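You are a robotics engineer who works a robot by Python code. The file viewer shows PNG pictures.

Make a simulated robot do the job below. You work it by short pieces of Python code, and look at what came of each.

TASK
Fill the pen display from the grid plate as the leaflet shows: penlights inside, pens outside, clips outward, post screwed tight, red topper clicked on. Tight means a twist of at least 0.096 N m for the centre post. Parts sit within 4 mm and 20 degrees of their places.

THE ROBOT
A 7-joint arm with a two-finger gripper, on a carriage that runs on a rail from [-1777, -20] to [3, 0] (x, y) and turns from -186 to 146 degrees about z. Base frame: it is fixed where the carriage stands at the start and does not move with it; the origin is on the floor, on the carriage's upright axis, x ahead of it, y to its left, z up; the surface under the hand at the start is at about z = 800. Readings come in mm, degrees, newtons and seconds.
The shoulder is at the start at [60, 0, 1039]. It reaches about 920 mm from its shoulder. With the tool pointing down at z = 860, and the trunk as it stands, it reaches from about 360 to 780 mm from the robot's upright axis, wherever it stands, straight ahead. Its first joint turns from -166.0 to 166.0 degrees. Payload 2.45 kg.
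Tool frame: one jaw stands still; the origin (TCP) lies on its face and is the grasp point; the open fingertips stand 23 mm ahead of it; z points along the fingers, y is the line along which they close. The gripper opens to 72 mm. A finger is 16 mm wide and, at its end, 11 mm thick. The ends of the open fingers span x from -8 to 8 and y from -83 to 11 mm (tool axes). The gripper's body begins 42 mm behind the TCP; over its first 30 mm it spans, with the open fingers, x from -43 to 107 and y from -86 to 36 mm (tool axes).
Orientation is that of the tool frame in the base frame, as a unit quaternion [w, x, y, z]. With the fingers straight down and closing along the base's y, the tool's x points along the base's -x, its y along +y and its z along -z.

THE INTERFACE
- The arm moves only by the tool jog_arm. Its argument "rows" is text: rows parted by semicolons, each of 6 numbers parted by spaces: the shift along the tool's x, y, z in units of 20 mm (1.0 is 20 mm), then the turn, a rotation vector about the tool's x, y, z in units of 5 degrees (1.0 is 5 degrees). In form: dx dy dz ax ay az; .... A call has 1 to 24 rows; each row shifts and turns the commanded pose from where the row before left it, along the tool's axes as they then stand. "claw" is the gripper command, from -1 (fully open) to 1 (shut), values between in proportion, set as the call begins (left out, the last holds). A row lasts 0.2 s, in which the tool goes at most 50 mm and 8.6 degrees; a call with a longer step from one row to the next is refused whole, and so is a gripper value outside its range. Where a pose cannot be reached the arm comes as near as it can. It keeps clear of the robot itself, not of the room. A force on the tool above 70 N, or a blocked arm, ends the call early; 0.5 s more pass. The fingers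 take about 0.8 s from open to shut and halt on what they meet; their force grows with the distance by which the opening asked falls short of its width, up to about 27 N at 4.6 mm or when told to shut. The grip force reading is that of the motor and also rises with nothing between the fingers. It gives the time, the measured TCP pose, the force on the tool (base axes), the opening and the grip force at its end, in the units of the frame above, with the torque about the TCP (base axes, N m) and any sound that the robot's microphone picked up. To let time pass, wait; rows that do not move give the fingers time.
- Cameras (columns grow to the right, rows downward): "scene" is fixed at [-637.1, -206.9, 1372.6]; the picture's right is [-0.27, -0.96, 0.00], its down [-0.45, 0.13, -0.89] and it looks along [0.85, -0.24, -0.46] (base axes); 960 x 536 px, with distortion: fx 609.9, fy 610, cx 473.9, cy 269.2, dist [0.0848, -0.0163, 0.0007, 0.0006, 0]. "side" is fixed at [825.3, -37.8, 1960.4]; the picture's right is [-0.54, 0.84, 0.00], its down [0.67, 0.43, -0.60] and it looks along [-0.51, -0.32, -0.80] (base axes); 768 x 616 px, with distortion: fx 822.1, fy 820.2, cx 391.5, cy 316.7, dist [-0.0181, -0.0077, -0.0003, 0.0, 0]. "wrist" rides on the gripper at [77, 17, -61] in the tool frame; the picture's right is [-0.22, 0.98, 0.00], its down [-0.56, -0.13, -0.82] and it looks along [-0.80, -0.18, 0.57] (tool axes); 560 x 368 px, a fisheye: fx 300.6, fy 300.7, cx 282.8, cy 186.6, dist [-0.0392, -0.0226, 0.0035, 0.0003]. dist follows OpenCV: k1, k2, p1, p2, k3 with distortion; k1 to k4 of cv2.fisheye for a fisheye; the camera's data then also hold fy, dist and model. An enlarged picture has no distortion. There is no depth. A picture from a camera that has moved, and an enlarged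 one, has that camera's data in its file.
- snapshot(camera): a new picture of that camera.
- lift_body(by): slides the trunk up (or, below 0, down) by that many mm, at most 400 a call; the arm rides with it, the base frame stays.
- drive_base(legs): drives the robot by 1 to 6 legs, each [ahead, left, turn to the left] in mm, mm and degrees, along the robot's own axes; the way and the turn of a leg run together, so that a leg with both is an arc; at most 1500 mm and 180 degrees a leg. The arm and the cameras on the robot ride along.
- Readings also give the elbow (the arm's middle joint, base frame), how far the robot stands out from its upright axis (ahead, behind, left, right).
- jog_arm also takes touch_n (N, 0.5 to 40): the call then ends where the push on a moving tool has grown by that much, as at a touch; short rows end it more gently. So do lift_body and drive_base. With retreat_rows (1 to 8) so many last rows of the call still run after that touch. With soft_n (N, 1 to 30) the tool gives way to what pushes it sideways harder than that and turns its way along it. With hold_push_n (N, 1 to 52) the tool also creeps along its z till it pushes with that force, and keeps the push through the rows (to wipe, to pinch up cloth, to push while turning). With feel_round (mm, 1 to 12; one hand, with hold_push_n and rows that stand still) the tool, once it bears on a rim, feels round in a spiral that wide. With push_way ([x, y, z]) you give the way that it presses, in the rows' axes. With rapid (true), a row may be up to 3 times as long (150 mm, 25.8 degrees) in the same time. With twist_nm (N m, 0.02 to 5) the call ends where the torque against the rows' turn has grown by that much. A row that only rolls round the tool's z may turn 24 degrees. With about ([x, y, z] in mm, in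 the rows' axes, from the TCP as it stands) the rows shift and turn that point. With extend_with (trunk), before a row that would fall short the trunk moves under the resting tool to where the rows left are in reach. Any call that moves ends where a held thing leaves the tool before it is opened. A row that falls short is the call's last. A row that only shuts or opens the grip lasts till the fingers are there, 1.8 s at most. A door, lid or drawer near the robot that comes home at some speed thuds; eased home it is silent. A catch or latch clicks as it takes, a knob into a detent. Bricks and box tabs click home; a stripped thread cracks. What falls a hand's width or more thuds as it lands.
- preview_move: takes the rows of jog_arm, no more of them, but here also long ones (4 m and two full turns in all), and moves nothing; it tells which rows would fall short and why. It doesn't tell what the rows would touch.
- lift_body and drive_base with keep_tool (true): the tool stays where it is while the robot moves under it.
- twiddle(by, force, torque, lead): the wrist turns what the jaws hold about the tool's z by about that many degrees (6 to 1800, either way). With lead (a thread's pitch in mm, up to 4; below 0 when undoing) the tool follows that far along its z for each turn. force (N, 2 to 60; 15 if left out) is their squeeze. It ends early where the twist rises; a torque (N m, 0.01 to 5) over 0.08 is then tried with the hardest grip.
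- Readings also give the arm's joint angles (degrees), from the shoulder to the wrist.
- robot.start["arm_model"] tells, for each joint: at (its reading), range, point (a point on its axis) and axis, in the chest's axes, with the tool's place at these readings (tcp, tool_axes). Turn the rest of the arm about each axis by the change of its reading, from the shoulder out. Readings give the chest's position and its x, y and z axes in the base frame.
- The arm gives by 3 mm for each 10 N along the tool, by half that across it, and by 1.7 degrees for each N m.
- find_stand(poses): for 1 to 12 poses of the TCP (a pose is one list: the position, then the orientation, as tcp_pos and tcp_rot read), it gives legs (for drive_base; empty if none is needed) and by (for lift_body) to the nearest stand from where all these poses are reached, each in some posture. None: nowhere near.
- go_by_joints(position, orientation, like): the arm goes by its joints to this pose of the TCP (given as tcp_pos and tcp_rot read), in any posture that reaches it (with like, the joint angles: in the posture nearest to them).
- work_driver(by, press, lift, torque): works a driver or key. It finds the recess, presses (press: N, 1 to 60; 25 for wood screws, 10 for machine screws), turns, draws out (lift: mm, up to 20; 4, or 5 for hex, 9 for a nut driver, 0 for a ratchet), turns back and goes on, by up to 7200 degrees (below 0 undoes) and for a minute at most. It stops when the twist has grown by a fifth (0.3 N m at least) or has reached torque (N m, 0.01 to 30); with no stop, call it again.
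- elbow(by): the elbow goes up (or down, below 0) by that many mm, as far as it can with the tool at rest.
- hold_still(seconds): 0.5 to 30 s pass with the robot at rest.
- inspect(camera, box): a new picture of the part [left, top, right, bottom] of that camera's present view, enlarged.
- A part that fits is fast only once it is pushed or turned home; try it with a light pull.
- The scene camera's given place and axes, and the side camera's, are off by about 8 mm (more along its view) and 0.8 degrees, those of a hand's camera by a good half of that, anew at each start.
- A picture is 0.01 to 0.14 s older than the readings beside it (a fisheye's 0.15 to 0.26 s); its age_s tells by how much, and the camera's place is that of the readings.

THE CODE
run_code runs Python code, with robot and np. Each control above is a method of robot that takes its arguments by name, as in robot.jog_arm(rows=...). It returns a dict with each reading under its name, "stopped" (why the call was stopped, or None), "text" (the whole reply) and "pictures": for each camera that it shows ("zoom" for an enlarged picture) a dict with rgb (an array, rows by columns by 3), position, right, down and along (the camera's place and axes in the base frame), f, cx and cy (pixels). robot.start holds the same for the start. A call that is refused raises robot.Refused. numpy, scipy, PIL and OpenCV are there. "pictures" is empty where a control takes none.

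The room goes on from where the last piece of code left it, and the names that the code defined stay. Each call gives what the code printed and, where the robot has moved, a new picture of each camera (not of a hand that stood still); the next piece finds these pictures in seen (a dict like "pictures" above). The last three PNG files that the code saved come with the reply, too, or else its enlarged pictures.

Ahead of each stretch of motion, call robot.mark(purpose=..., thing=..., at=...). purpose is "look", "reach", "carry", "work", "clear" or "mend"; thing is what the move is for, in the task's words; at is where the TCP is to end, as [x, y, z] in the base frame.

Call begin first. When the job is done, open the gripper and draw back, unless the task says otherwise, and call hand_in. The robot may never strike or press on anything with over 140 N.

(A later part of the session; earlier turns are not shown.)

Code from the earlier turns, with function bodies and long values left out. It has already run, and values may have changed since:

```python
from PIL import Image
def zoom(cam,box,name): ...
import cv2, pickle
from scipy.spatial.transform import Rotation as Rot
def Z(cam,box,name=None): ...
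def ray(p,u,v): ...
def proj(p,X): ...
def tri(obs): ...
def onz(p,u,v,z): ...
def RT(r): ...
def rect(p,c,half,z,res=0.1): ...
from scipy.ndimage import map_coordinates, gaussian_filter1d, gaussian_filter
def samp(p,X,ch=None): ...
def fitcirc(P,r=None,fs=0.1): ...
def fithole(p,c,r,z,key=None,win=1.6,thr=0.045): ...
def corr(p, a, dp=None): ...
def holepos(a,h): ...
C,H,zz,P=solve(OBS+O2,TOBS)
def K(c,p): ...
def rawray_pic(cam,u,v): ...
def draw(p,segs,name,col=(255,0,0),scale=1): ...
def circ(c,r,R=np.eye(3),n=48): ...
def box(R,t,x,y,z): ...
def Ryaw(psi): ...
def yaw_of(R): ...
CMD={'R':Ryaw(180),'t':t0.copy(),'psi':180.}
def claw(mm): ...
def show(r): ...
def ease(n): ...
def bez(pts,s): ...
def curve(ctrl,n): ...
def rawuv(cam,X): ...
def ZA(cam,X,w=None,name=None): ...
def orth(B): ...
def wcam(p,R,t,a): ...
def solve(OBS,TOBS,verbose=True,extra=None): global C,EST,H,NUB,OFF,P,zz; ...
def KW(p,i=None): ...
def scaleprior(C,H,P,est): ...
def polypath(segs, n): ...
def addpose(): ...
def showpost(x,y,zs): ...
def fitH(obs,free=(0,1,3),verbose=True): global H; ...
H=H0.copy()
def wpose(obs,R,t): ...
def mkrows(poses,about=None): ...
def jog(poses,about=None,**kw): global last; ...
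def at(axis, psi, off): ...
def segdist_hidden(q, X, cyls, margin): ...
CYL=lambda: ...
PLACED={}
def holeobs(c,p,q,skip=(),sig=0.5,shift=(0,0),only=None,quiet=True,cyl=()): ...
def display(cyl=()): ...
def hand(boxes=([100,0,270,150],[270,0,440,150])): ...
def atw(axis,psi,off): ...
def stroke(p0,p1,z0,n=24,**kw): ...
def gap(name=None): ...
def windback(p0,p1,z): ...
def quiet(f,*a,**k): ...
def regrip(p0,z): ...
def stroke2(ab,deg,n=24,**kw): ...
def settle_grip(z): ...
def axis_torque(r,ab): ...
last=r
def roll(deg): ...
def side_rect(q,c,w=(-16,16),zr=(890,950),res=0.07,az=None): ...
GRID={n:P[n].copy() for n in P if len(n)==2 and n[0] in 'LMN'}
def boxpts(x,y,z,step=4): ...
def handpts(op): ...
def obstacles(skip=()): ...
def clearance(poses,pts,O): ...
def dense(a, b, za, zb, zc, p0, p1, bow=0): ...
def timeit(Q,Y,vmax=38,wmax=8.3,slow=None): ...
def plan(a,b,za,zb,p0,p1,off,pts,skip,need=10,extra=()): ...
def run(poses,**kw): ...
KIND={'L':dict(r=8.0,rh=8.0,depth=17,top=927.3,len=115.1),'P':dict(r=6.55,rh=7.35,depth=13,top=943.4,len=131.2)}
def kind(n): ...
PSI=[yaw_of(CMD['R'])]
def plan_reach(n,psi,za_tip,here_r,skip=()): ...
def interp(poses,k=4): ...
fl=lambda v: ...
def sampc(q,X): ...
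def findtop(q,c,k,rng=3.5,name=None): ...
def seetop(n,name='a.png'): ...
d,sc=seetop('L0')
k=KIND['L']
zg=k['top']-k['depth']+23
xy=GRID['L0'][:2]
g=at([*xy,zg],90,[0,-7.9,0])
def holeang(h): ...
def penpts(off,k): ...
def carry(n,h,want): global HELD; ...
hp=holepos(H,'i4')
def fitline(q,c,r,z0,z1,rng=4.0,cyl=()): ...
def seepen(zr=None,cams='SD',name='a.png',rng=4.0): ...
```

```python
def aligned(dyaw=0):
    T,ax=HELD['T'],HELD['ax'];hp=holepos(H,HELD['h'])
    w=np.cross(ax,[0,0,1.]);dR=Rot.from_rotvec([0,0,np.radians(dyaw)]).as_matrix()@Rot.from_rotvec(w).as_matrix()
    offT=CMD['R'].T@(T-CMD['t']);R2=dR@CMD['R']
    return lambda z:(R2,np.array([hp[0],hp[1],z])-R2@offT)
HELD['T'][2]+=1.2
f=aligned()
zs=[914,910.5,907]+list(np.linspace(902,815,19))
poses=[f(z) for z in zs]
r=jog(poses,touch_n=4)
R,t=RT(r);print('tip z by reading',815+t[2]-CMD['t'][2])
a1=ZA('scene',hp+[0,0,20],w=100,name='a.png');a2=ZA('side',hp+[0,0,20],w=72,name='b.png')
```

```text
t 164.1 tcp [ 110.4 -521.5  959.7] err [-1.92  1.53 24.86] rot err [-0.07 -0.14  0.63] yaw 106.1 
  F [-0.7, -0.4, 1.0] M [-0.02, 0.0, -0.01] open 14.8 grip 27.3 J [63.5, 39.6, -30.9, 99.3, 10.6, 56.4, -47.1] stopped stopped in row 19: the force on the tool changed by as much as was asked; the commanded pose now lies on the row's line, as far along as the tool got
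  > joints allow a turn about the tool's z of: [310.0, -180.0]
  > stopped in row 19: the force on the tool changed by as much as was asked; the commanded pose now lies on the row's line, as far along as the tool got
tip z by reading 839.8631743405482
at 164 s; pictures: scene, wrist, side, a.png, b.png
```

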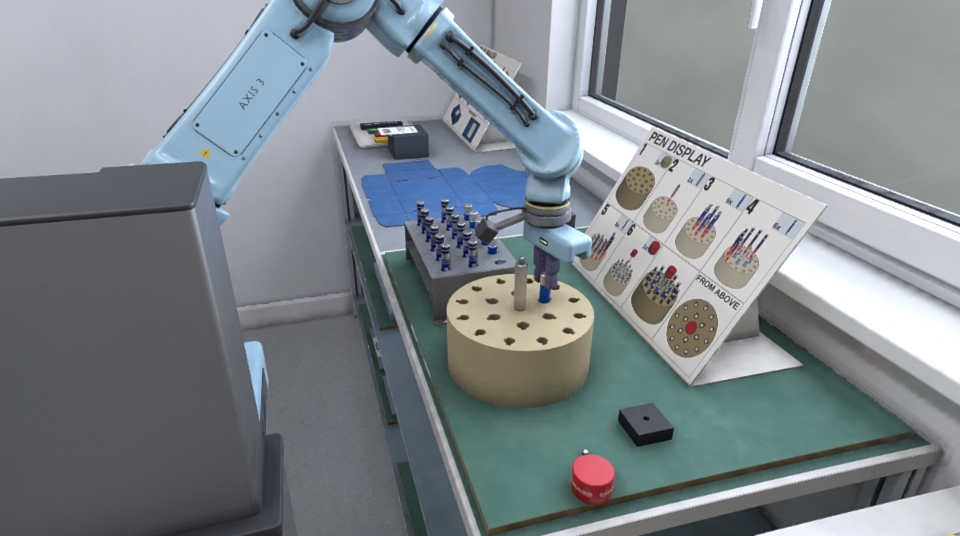

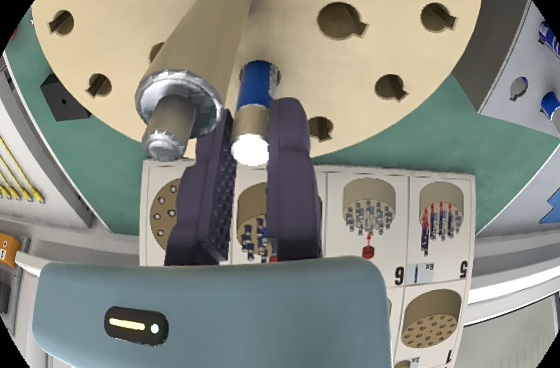

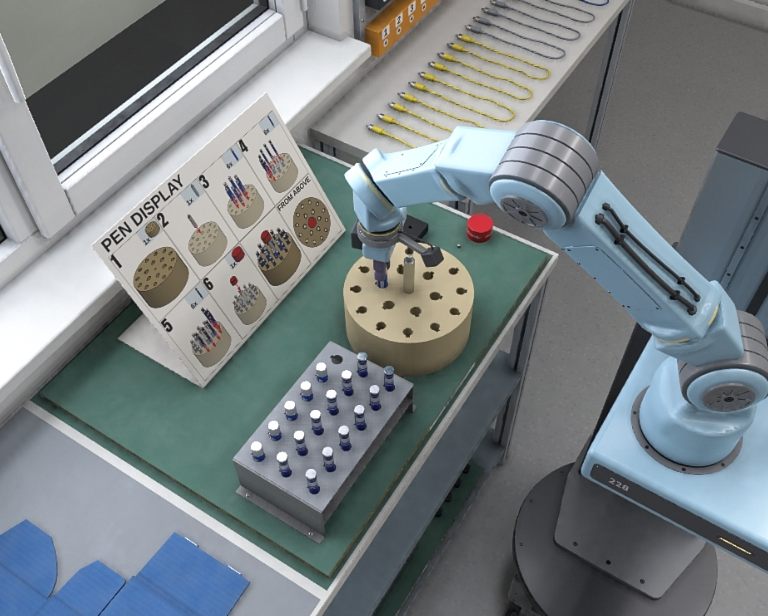

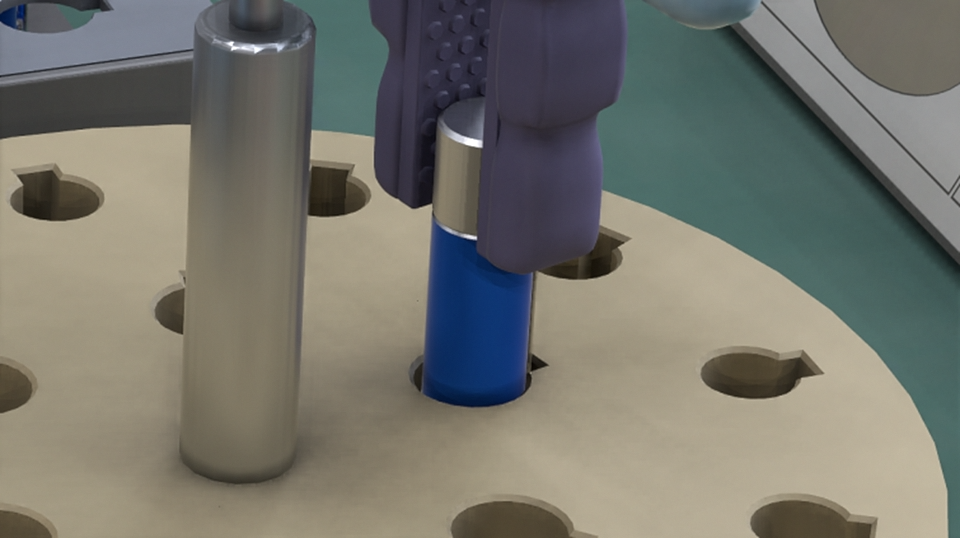

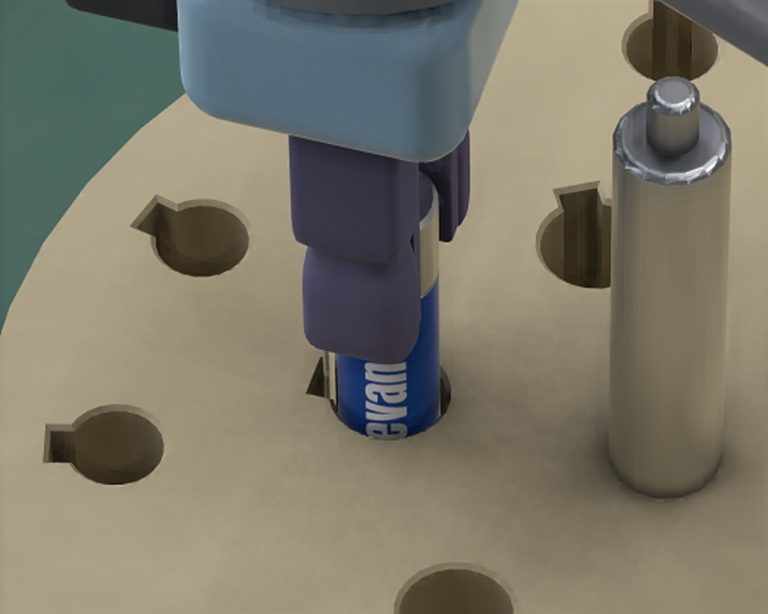

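```python
CMD['t']=CMD['t']+[0,0,t[2]-CMD['t'][2]]
PLACED['i4']=955.
r=robot.hold_still(seconds=0.5);print(r['text'].split('\n')[-2:],r.get('mean force'))
res=hand(([20,0,200,170],[290,0,480,170]))
display();
z=Z('scene',[625,255,690,330],'a.png');z=Z('side',[250,222,308,290],'b.png')
```

```text
['chest position: [0.0, 0.0, 1038.3]', 'chest axes: [[1.0, 0.0, 0.0], [0.0, 1.0, 0.0], [0.0, 0.0, 1.0]]'] [0.23, -0.22, 0.64]
hand [ 110.67 -522.7   959.1 ] -cmd [-1.65  0.34 -0.6 ] rot [ 0.25 -0.08  0.59] n 6 e 0.13
display [  91.5  -480.76  908.21    1.02] n 25 med err 0.029 max 0.21
at 165 s; pictures: scene, wrist, side, a.png, b.png
```

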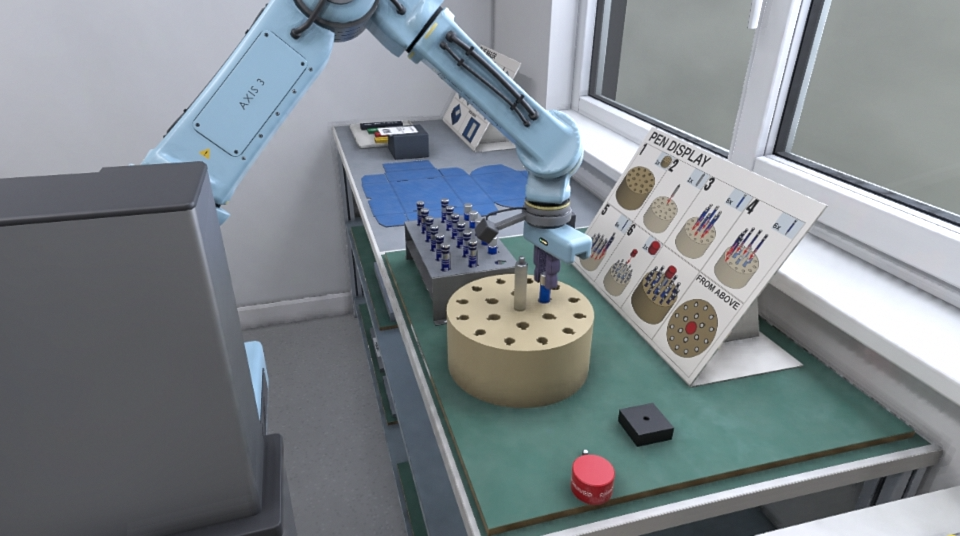

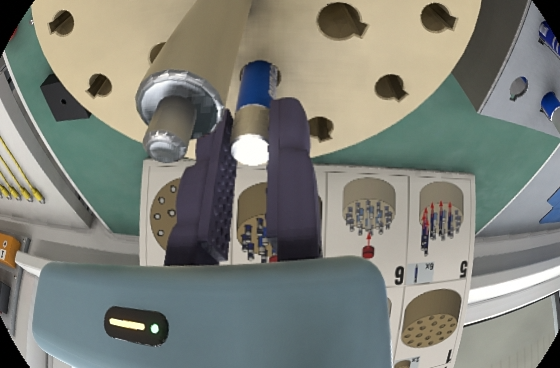

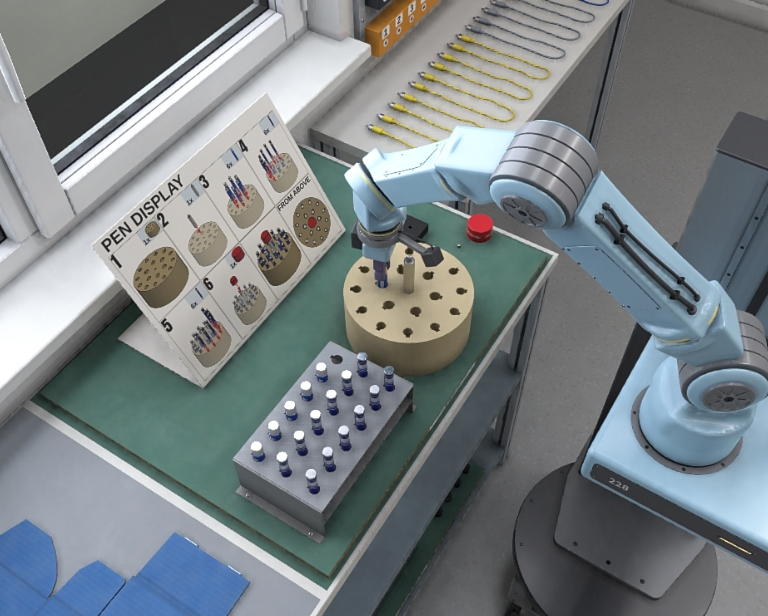

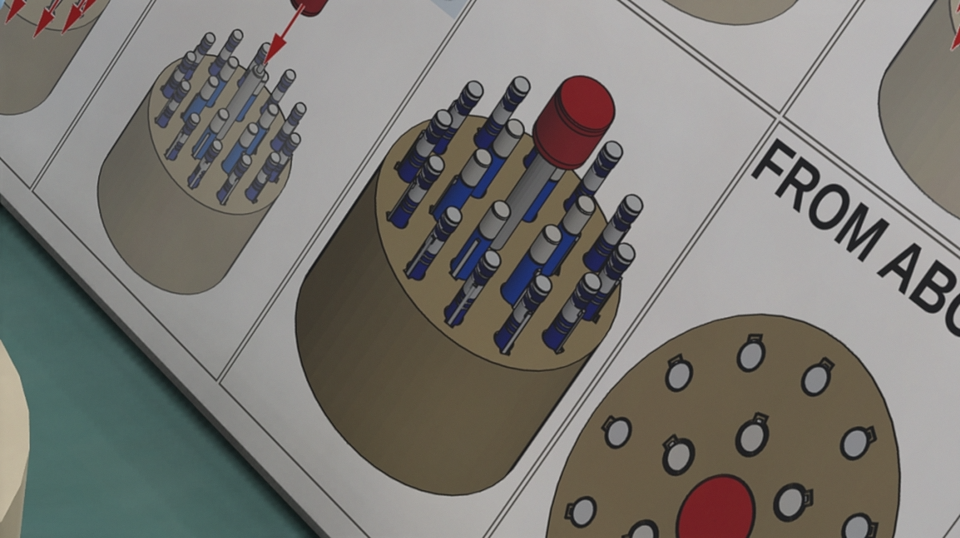

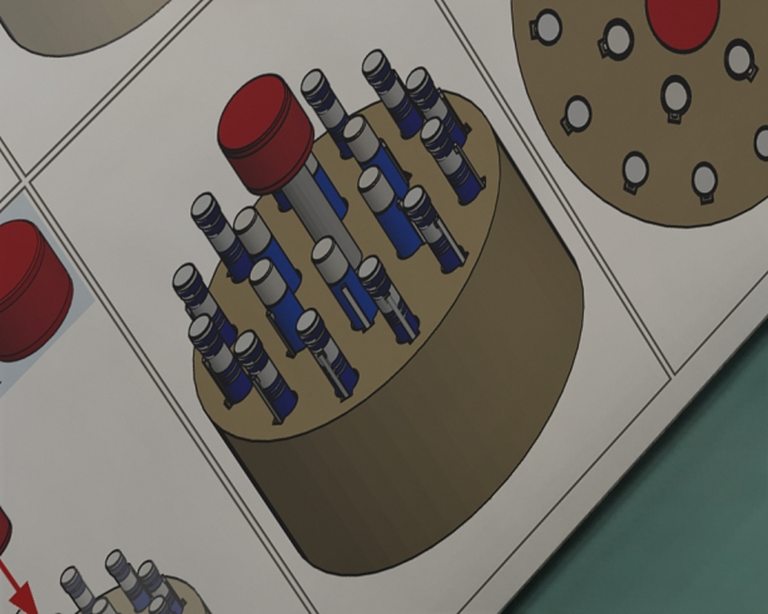

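```python
def anchor(res):
    if res is not None:
        CMD['R'],CMD['t']=res[0].copy(),res[1].copy()
        y=yaw_of(res[0]);PSI[0]=y+360*round((PSI[0]-y)/360)
def release():
    k=HELD['k'];op=2*k['rh']+9
    a=CMD['t']+CMD['R']@np.array([0,-(k['rh']-0.5),0])
    p=at(a+[0,0,2],PSI[0],[0,-op/2,0])
    robot.mark(purpose='clear',thing='penlight' if HELD['n'][0]=='L' else 'pen',at=fl(p[1]))
    quiet(jog,[(CMD['R'],CMD['t']),p],claw=claw(op));PLACED[HELD['h']]=953.5
    return op
def reach(n,psi,op0):
    k=kind(n);op=2*k['rh']+9;off=np.array([0,-op/2,0.])
    a=CMD['t']+CMD['R']@off;b=np.array([*GRID[n][:2],k['top']+30])
    pts=handpts(max(op,op0))
    poses=plan(a,b,953.5+10+23,b[2]+6,PSI[0],psi,off,pts,(),need=8)
    c=clearance(interp([(CMD['R'],CMD['t'])]+poses),pts,obstacles()*[1,1,1,1]-[0,0,1.5,0]);print('clear %.1f'%c);assert c>2.5
    pv=robot.preview_move(rows=mkrows(poses[2::2][:23]+poses[-1:]))['text'];assert 'every row is in reach' in pv,pv
    robot.mark(purpose='reach',thing='penlight' if n[0]=='L' else 'pen',at=fl(at([*GRID[n][:2],k['top']-k['depth']+23],psi,[0,-k['rh'],0])[1]))
    r=run(poses+[poses[-1]],claw=claw(op));PSI[0]=psi
    return seetop(n,'top.png')
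def grasp(n,d):
    k=kind(n);zg=k['top']-k['depth']+23;xy=GRID[n][:2];psi=PSI[0];rh=k['rh']
    CMD['t']=CMD['t']-d
    g=at([*xy,zg],psi,[0,-(rh-0.3),0])
    quiet(jog,[at([*xy,k['top']+21],psi,[0,-rh-4,0]),at([*xy,zg+3],psi,[0,-rh-2.5,0]),g])
    r=jog([g],claw=1)
    assert abs(r['opening']-(2*rh-1.2))<1.3,'odd opening'
    return r
anchor(res)
op=release()
d,sc=reach('L1',105,op)
a1=ZA('scene',holepos(H,'i4')+[0,0,25],w=100,name='b.png')
```

```text
plan zc 986 bow 0 clear 10.3 rows 10
clear 3.6
t 167.9 tcp [ 315.6 -502.5  956.5] err [-0.81 -0.38 -0.8 ] rot err [-0.5   0.1   0.11] yaw 105.1 
  F [-0.1, -0.2, -0.3] M [0.0, -0.01, -0.01] open 25.1 grip 0.0 J [43.7, 44.2, -30.6, 90.3, 9.7, 61.3, -24.9] stopped None
  > joints allow a turn about the tool's z of: [280.0, -190.0]
top seen at [-0.1  3.8  0. ] score 0.56
at 168 s; pictures: scene, wrist, side, top.png, b.png
```

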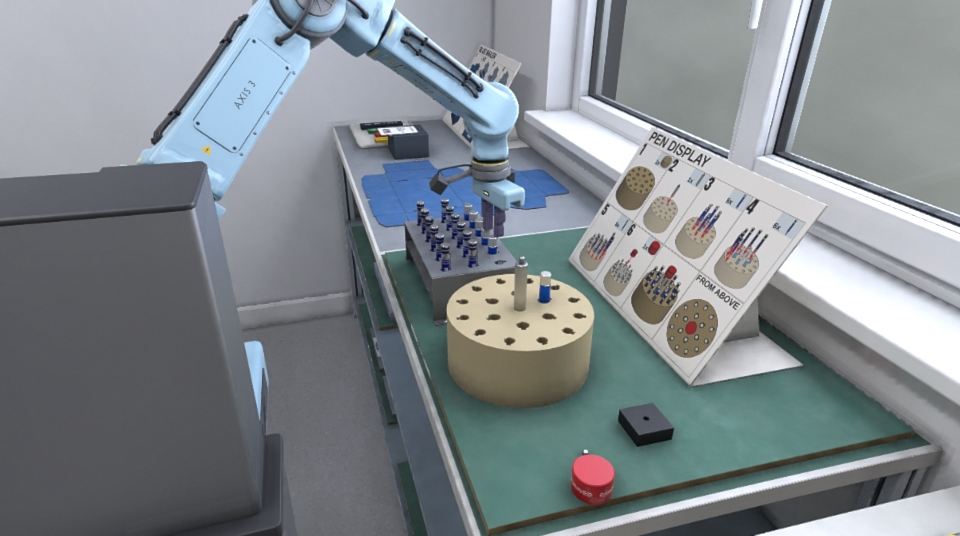

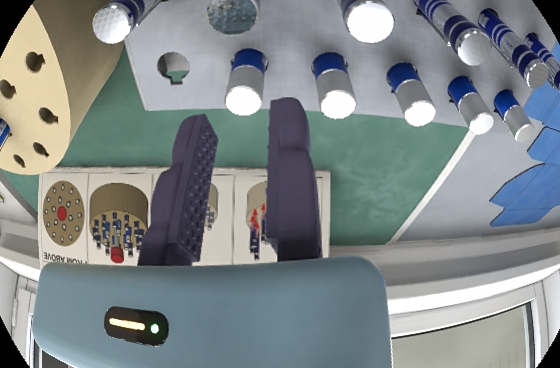

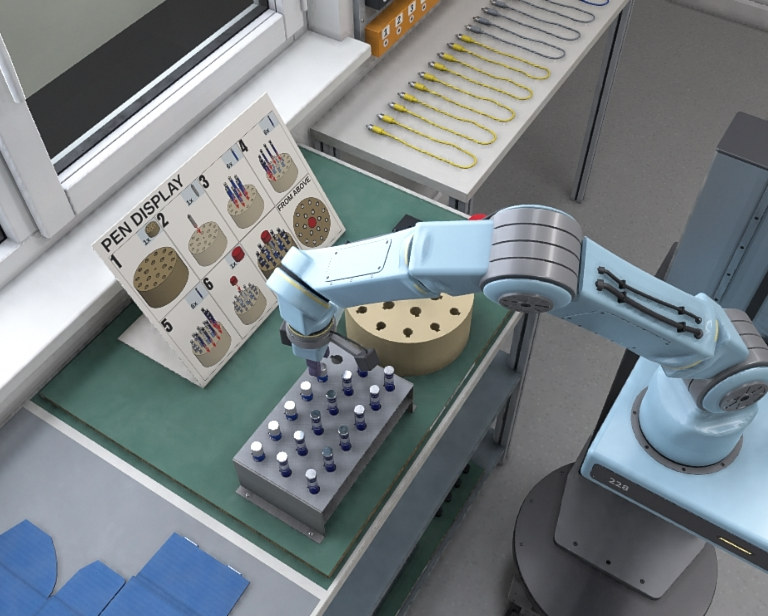

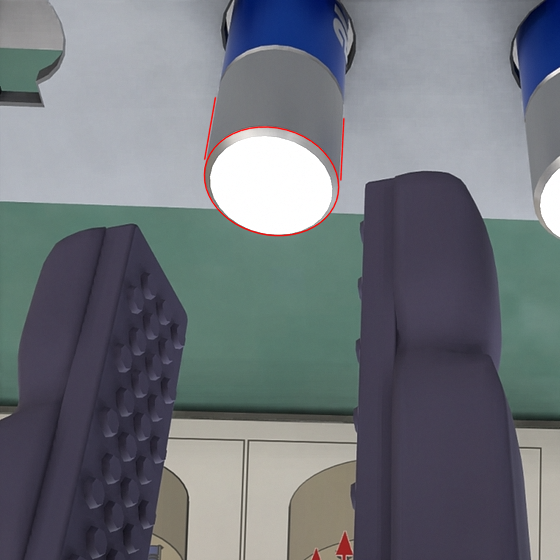

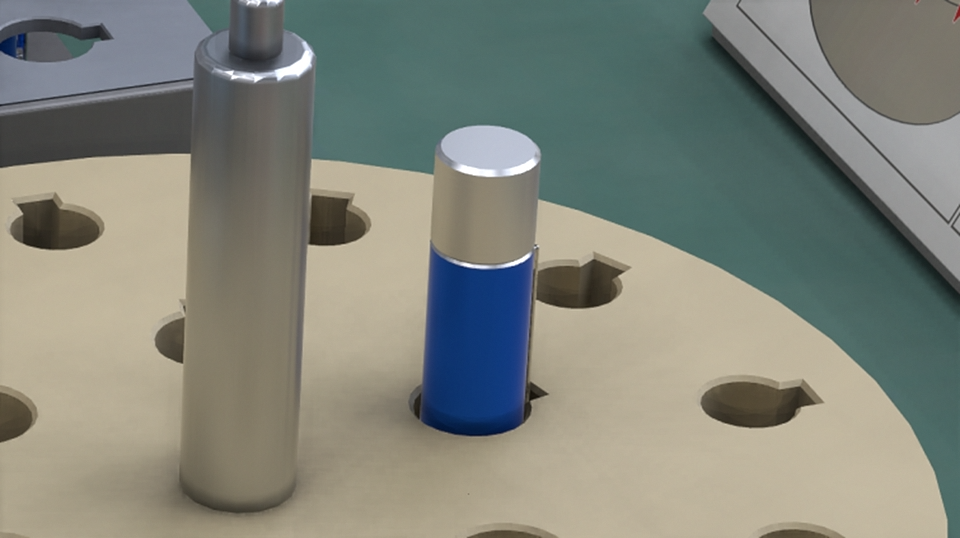

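```python
w=Z('wrist',[175,60,325,210]);print(w['age_s'])
r=robot.hold_still(seconds=0.5);show(r)
d,sc=seetop('L1','top.png')
```

```text
0.219
t 168.4 tcp [ 315.2 -502.4  956.8] err [-1.21 -0.28 -0.5 ] rot err [-0.5   0.1   0.11] yaw 105.1 
  F [-0.9, 0.5, -0.9] M [-0.01, 0.01, 0.0] open 25.1 grip 0.1 J [43.7, 44.1, -30.6, 90.4, 9.7, 61.2, -24.9] stopped None
  > mean force: [0.02, -0.12, 0.0]
top seen at [-1.2   0.95  0.  ] score 0.64
at 168 s; pictures: scene, wrist, side, top.png
```

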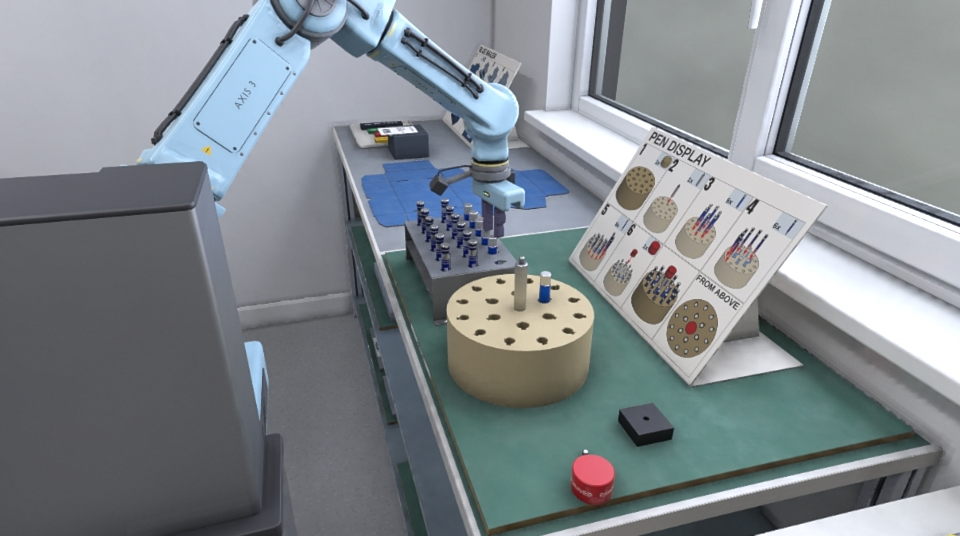

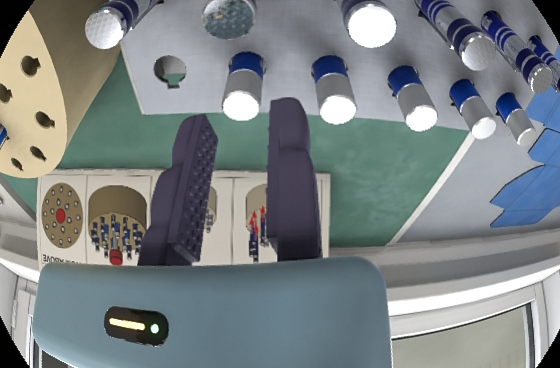

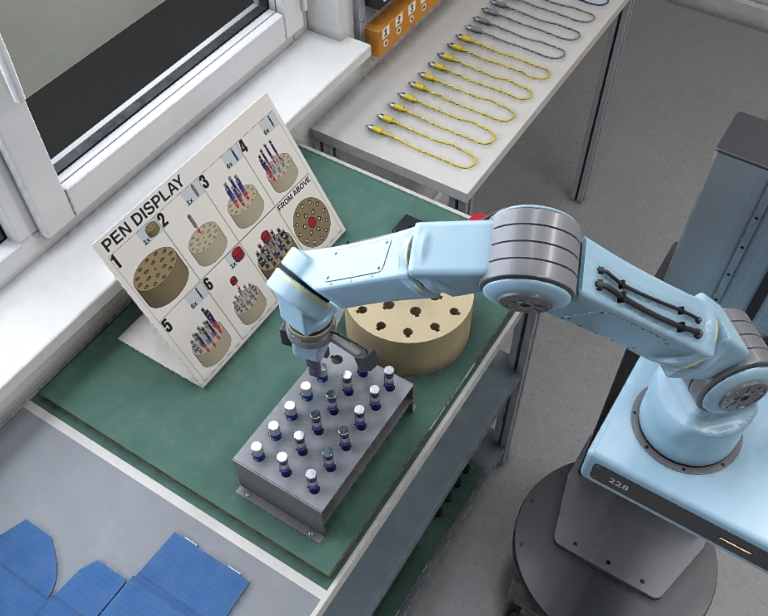

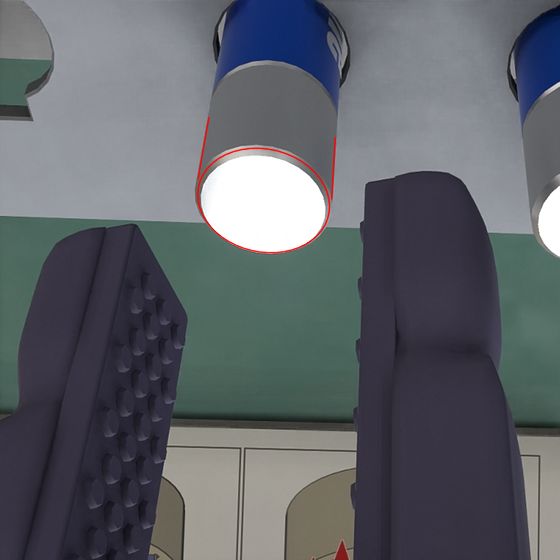

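```python
def reanchorR(r,w=0.35):
    R,t=RT(r);e=Rot.from_matrix(R@CMD['R'].T).as_rotvec()
    CMD['R']=Rot.from_rotvec(e*w).as_matrix()@CMD['R']
_run=run
def run(poses,**kw): return _run(poses+[poses[-1]]*2,**kw)
reanchorR(last,0.7)
d,sc=seetop('L1','top.png')
r=grasp('L1',d)
r=carry('L1','i3',60)
T,ax=seepen()
```

```text
top seen at [-1.2   0.65  0.  ] score 0.63
t 170.1 tcp [ 310.5 -503.5  932.6] err [-1.28 -0.14 -0.7 ] rot err [-0.16 -0.02 -0.37] yaw 104.6 
  F [-0.3, 0.2, -0.5] M [-0.02, 0.01, -0.03] open 15.0 grip 26.7 J [45.0, 46.0, -29.5, 91.5, 12.0, 58.4, -25.3] stopped None
  > mean force: [-0.33, 0.02, 0.1]
  > joints allow a turn about the tool's z of: [280.0, -200.0]
plan zc 990 bow 0 clear 12.5 rows 14
psi 105.0 -> 60.5 clear 8.0
t 173.6 tcp [  65.3 -516.4 1036.5] err [-1.48  0.44 -0.81] rot err [0.26 0.02 0.04] yaw 60.5 
  F [0.6, -0.8, 0.1] M [-0.01, 0.03, -0.01] open 15.0 grip 26.6 J [58.9, 36.2, -45.9, 96.3, 9.5, 71.1, -14.5] stopped None
  > mean force: [0.16, -0.3, -0.6]
  > joints allow a turn about the tool's z of: [270.0, -210.0]
   S s -1.20 slope 0.09 deg r 7.75 q 0.38 0.51
   D s 1.14 slope -0.05 deg r 8.00 q 0.45 0.39
tip - hole [0.01 1.38 8.  ] lean deg [-0.04 -0.08]
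at 174 s; pictures: scene, wrist, side, top.png, a.png
```

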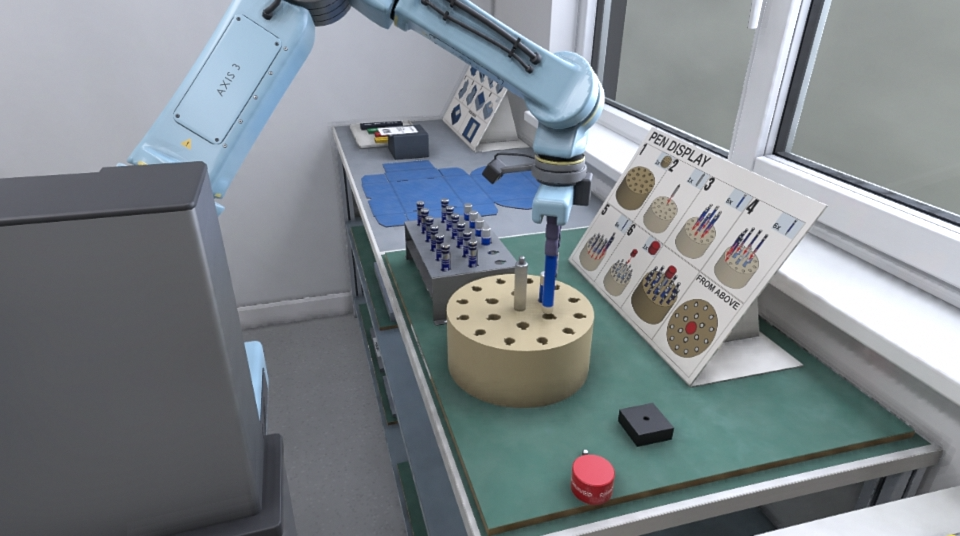

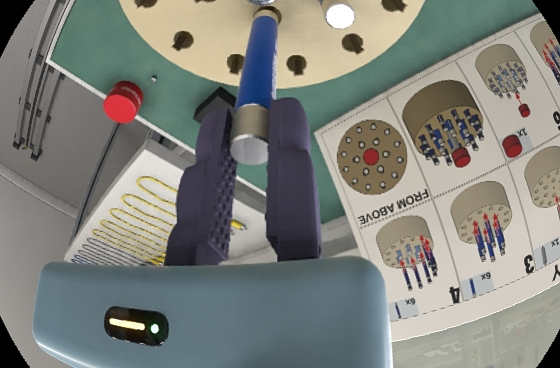

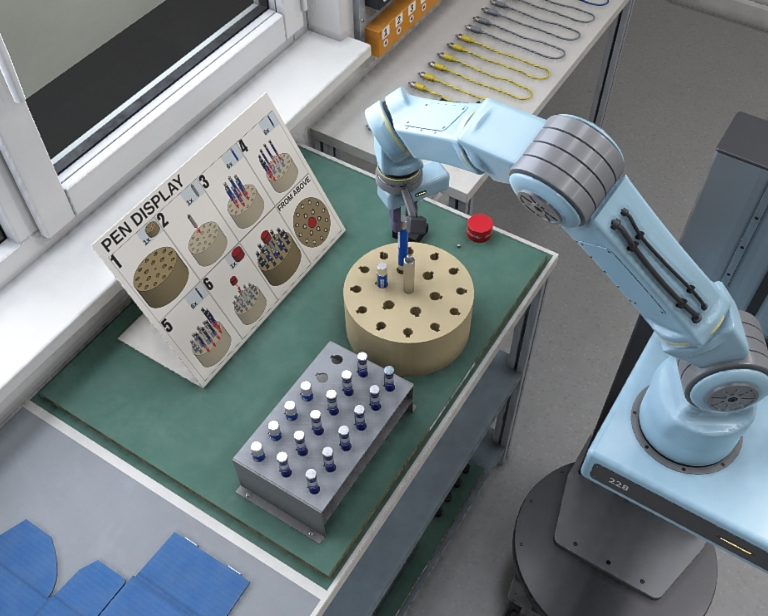

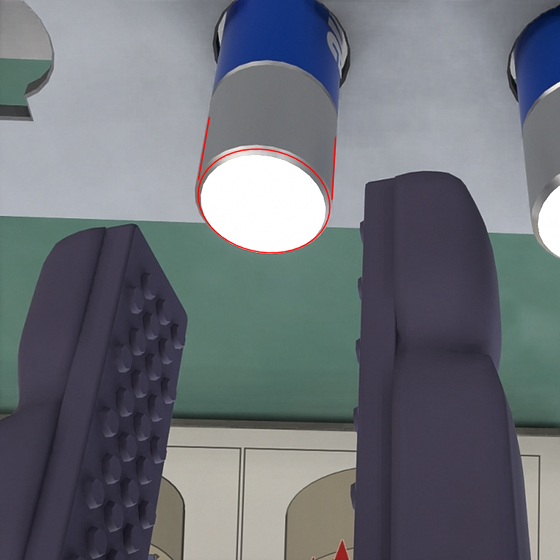

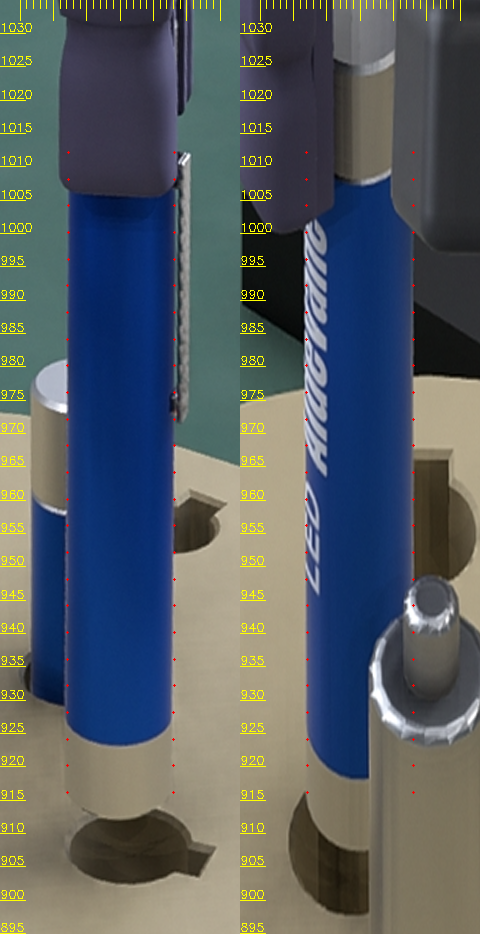

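```python
RB=np.array([-0.85,0.35,0.4])   # mean offset of the readings from the camera frame
def insert(dyaw=0):
    k=HELD['k'];f=aligned(dyaw);zb=953.2-k['len'];z0=HELD['T'][2]
    hp=holepos(H,HELD['h'])
    zs=[z0-3,z0-6.5,z0-10]+list(np.linspace(z0-16,zb+4,13))+[zb+1.5,zb-0.5,zb-2.5]
    robot.mark(purpose='carry',thing='penlight' if HELD['n'][0]=='L' else 'pen',at=fl(f(zb)[1]))
    zr0=RT(last)[1][2]
    r=jog([f(z) for z in zs],touch_n=4);PSI[0]+=dyaw
    tz=z0+RT(r)[1][2]-zr0
    CMD['R'],CMD['t']=f(tz if r['stopped'] else zs[-1])
    print('tip ends %.1f above the expected bottom'%(tz-zb))
    if abs(tz-zb)>2.5: raise RuntimeError('not at the bottom')
    if r['stopped']: CMD['R'],CMD['t']=f((tz+2*zb)/3)
    reanchorR(r)
    return r
r=insert()
print('cmd-read',CMD['t']-(RT(r)[1]-RB))
a1=ZA('scene',holepos(H,'i3')+[0,0,20],w=100,name='a.png')
```

```text
t 177.8 tcp [  65.1 -516.7  958.6] err [-1.77  1.34  1.9 ] rot err [ 0.02  0.05 -0.31] yaw 60.2 
  F [-0.1, -0.9, 2.3] M [0.0, 0.07, -0.02] open 15.0 grip 26.6 J [60.6, 42.6, -43.3, 101.1, 20.4, 59.8, -16.4] stopped None
  > joints allow a turn about the tool's z of: [270.0, -220.0]
tip ends 0.2 above the expected bottom
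cmd-read [ 0.92 -0.99 -1.5 ]
at 178 s; pictures: scene, wrist, side, a.png
```

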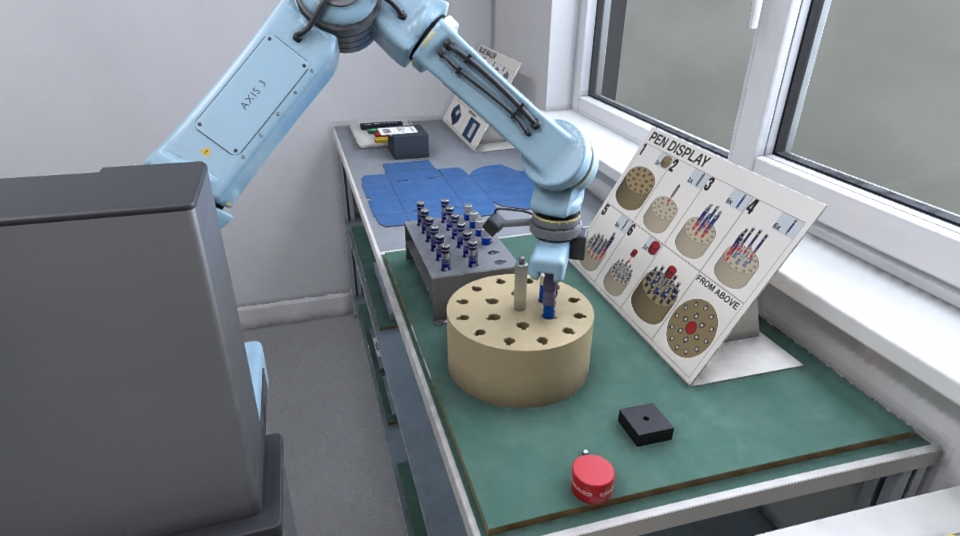

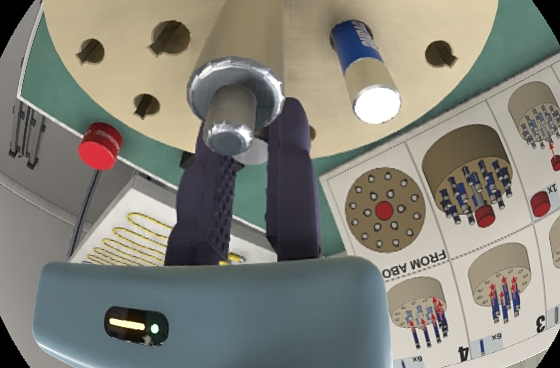

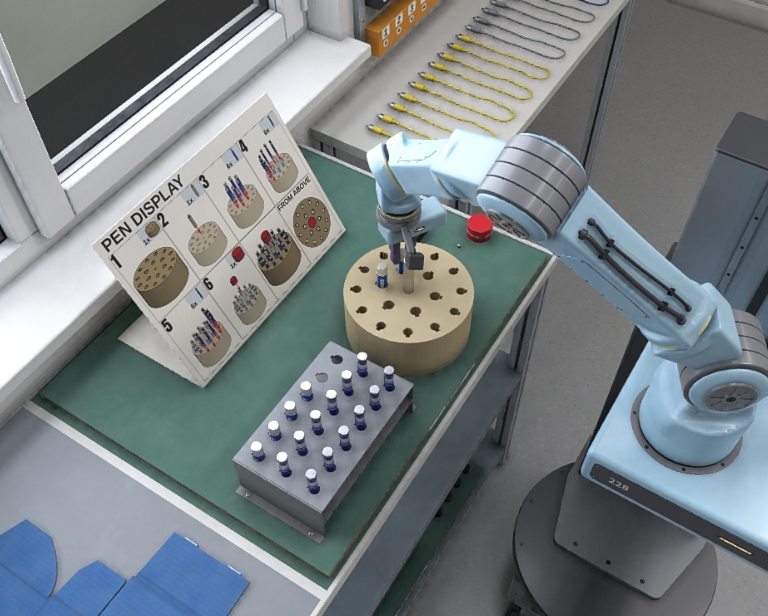

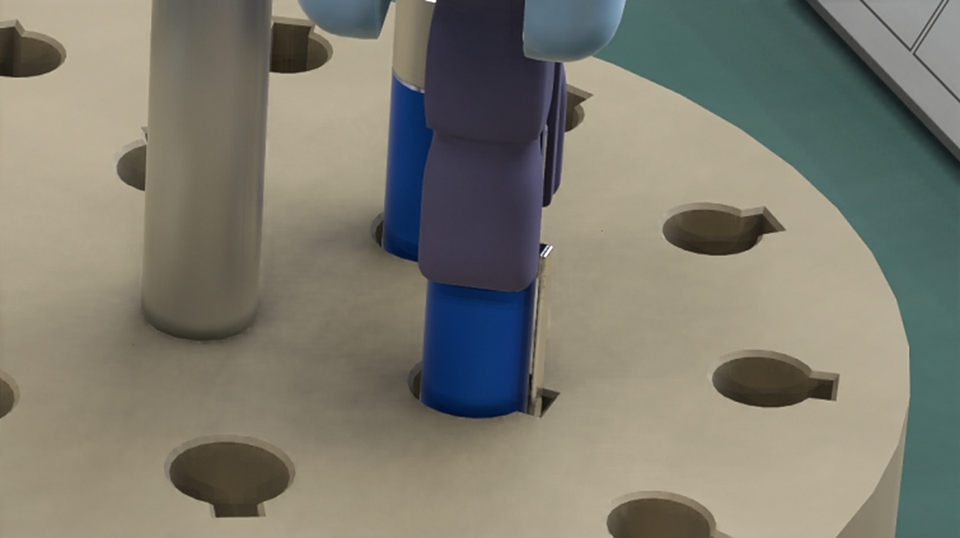

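```python
def fetch(n,psi,h,want,**kw):
    op=release()
    d,sc=reach(n,psi,op)
    reanchorR(last);CMD['t'][2]+=0.3*(RT(last)[1][2]-RB[2]-CMD['t'][2])
    d,sc=seetop(n,'top.png')
    assert sc>0.4 and np.linalg.norm(d)<3.4,'top not found'
    grasp(n,d);r=carry(n,h,want)
    return seepen(**kw)
T,ax=fetch('L2',80,'i5',155,zr={'S':(45,92)})
```

```text
plan zc 986 bow -60 clear 10.3 rows 12
clear 2.2
Traceback (most recent call last):
  File "code49", line 9, in <module>
    T,ax=fetch('L2',80,'i5',155,zr={'S':(45,92)})
         ~~~~~^^^^^^^^^^^^^^^^^^^^^^^^^^^^^^^^^^^
  File "code49", line 3, in fetch
    d,sc=reach(n,psi,op)
         ~~~~~^^^^^^^^^^
  File "code45", line 17, in reach
    c=clearance(interp([(CMD['R'],CMD['t'])]+poses),pts,obstacles()*[1,1,1,1]-[0,0,1.5,0]);print('clear %.1f'%c);assert c>2.5
                                                                                                                        ^^^^^
AssertionError
at 179 s; pictures: scene, wrist, side
```

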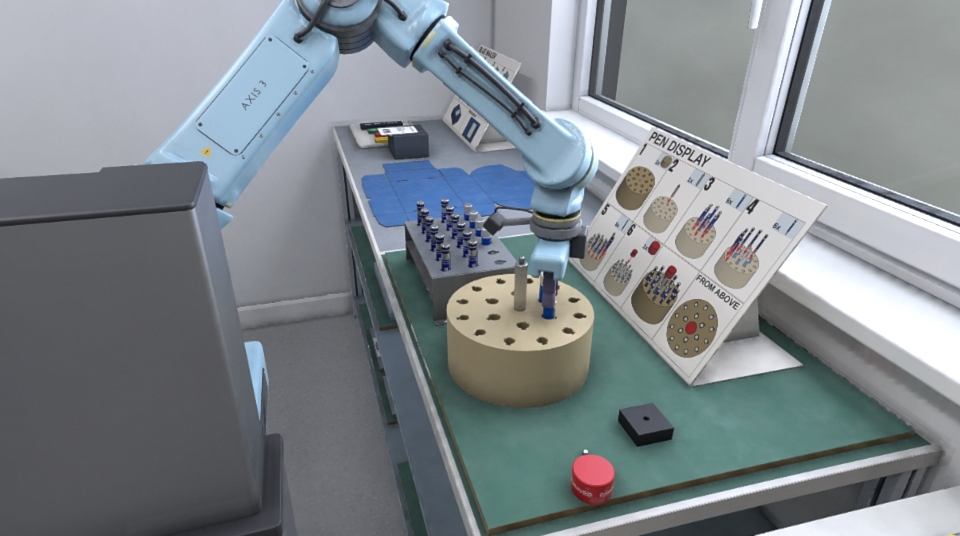

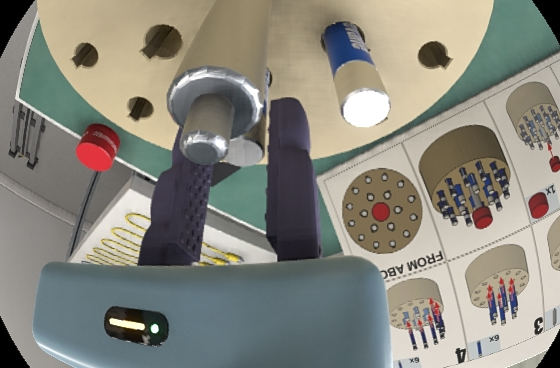

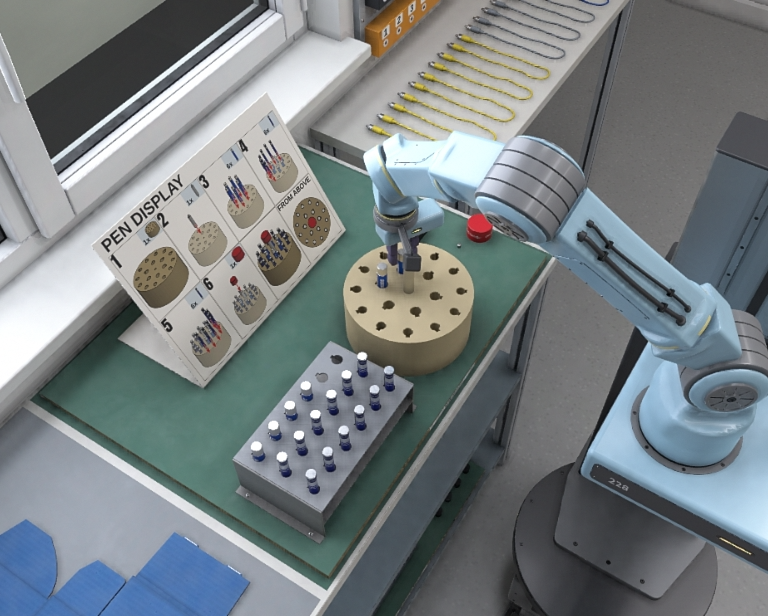

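```python
def plan(a,b,za,zb,p0,p1,off,pts,skip,need=10):
    O=obstacles(skip);a=np.array(a,float);b=np.array(b,float)
    for zc in np.arange(max(za,zb),max(za,zb)+160,10):
        for bow in(0,-50,50):
            Q,Y=dense(a,b,za,zb,zc,p0,p1,bow)
            c=clearance([at(q,y,off) for q,y in zip(Q[20:140:4],Y[20:140:4])],pts,O)
            if c<need: continue
            q,y=timeit(Q,Y);poses=[at(a_,b_,off) for a_,b_ in zip(q,y)]
            mid=[(R,t) for R,t in interp([at(a,p0,off)]+poses) if min(np.linalg.norm((t+R@off-e)[:2]) for e in(a,b))>1.0]
            c2=clearance(mid,pts,O)
            if c2<need-3: continue
            print('plan zc %.0f bow %d clear %.1f %.1f rows %d'%(zc,bow,c,c2,len(q)));return poses
    raise RuntimeError('no path')
def reach(n,psi,op0):
    k=kind(n);op=2*k['rh']+9;off=np.array([0,-op/2,0.])
    a=CMD['t']+CMD['R']@off;b=np.array([*GRID[n][:2],k['top']+30])
    pts=handpts(max(op,op0))
    poses=plan(a,b,953.5+14+23,b[2]+8,PSI[0],psi,off,pts,(),need=10)
    pv=robot.preview_move(rows=mkrows(poses[2::2][:23]+poses[-1:]))['text'];assert 'every row is in reach' in pv,pv
    robot.mark(purpose='reach',thing='penlight' if n[0]=='L' else 'pen',at=fl(at([*GRID[n][:2],k['top']-k['depth']+23],psi,[0,-k['rh'],0])[1]))
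    r=run(poses+[poses[-1]],claw=claw(op));PSI[0]=psi
print(CMD['t']+CMD['R']@[0,-12.5,0]-holepos(H,'i3'))
def fetch(n,psi,h,want,op=None,**kw):
    if op is None: op=release()
    reach(n,psi,op)
    reanchorR(last);CMD['t'][2]+=0.3*(RT(last)[1][2]-RB[2]-CMD['t'][2])
    d,sc=seetop(n,'top.png')
    assert sc>0.4 and np.linalg.norm(d)<3.4,'top not found'
    grasp(n,d);r=carry(n,h,want)
    return seepen(**kw)
T,ax=fetch('L2',80,'i5',155,op=25,zr={'S':(45,92)})
```

```text
[ 0.09 -1.19 50.5 ]
plan zc 1020 bow -50 clear 14.2 16.4 rows 13
t 182.1 tcp [ 355.5 -505.1  958.1] err [-0.94  2.08  0.8 ] rot err [-0.07  0.09  0.02] yaw 80.0 
  F [1.2, -0.3, 1.1] M [0.01, 0.01, 0.0] open 24.9 grip 0.1 J [37.3, 49.0, -38.5, 84.6, 14.8, 68.5, -3.0] stopped None
  > mean force: [-0.01, -0.27, 0.03]
  > joints allow a turn about the tool's z of: [250.0, -220.0]
top seen at [ 0.05 -0.8   0.  ] score 0.62
t 183.8 tcp [ 350.2 -506.3  935.4] err [-1.51  0.04  2.1 ] rot err [-0.07  0.09  0.02] yaw 80.0 
  F [-1.1, 0.4, 0.5] M [-0.01, 0.0, 0.0] open 14.6 grip 26.6 J [38.1, 50.5, -37.5, 86.1, 17.1, 65.0, -3.3] stopped None
  > mean force: [0.02, 0.08, 0.0]
  > joints allow a turn about the tool's z of: [250.0, -220.0]
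plan zc 930 bow 0 clear 23.1 19.2 rows 15
psi 80.0 -> 155.5 clear 8.0
t 187.5 tcp [ 136.4 -485.4 1037.1] err [-1.87 -0.59 -0.21] rot err [-0.22  0.05 -0.43] yaw 155.0 
  F [0.9, -0.5, -0.1] M [-0.04, 0.0, 0.0] open 14.6 grip 27.8 J [65.0, 27.2, -21.9, 102.1, -4.4, 61.9, -83.9] stopped None
  > mean force: [-0.06, -0.01, -0.68]
  > joints allow a turn about the tool's z of: [360.0, -130.0]
   S s 0.94 slope 0.05 deg r 7.80 q 0.31 0.36
   D s 0.98 slope 0.50 deg r 7.85 q 0.30 0.44
tip - hole [-1.68 -0.32  8.  ] lean deg [-0.64  0.19]
at 188 s; pictures: scene, wrist, side, top.png, a.png
```

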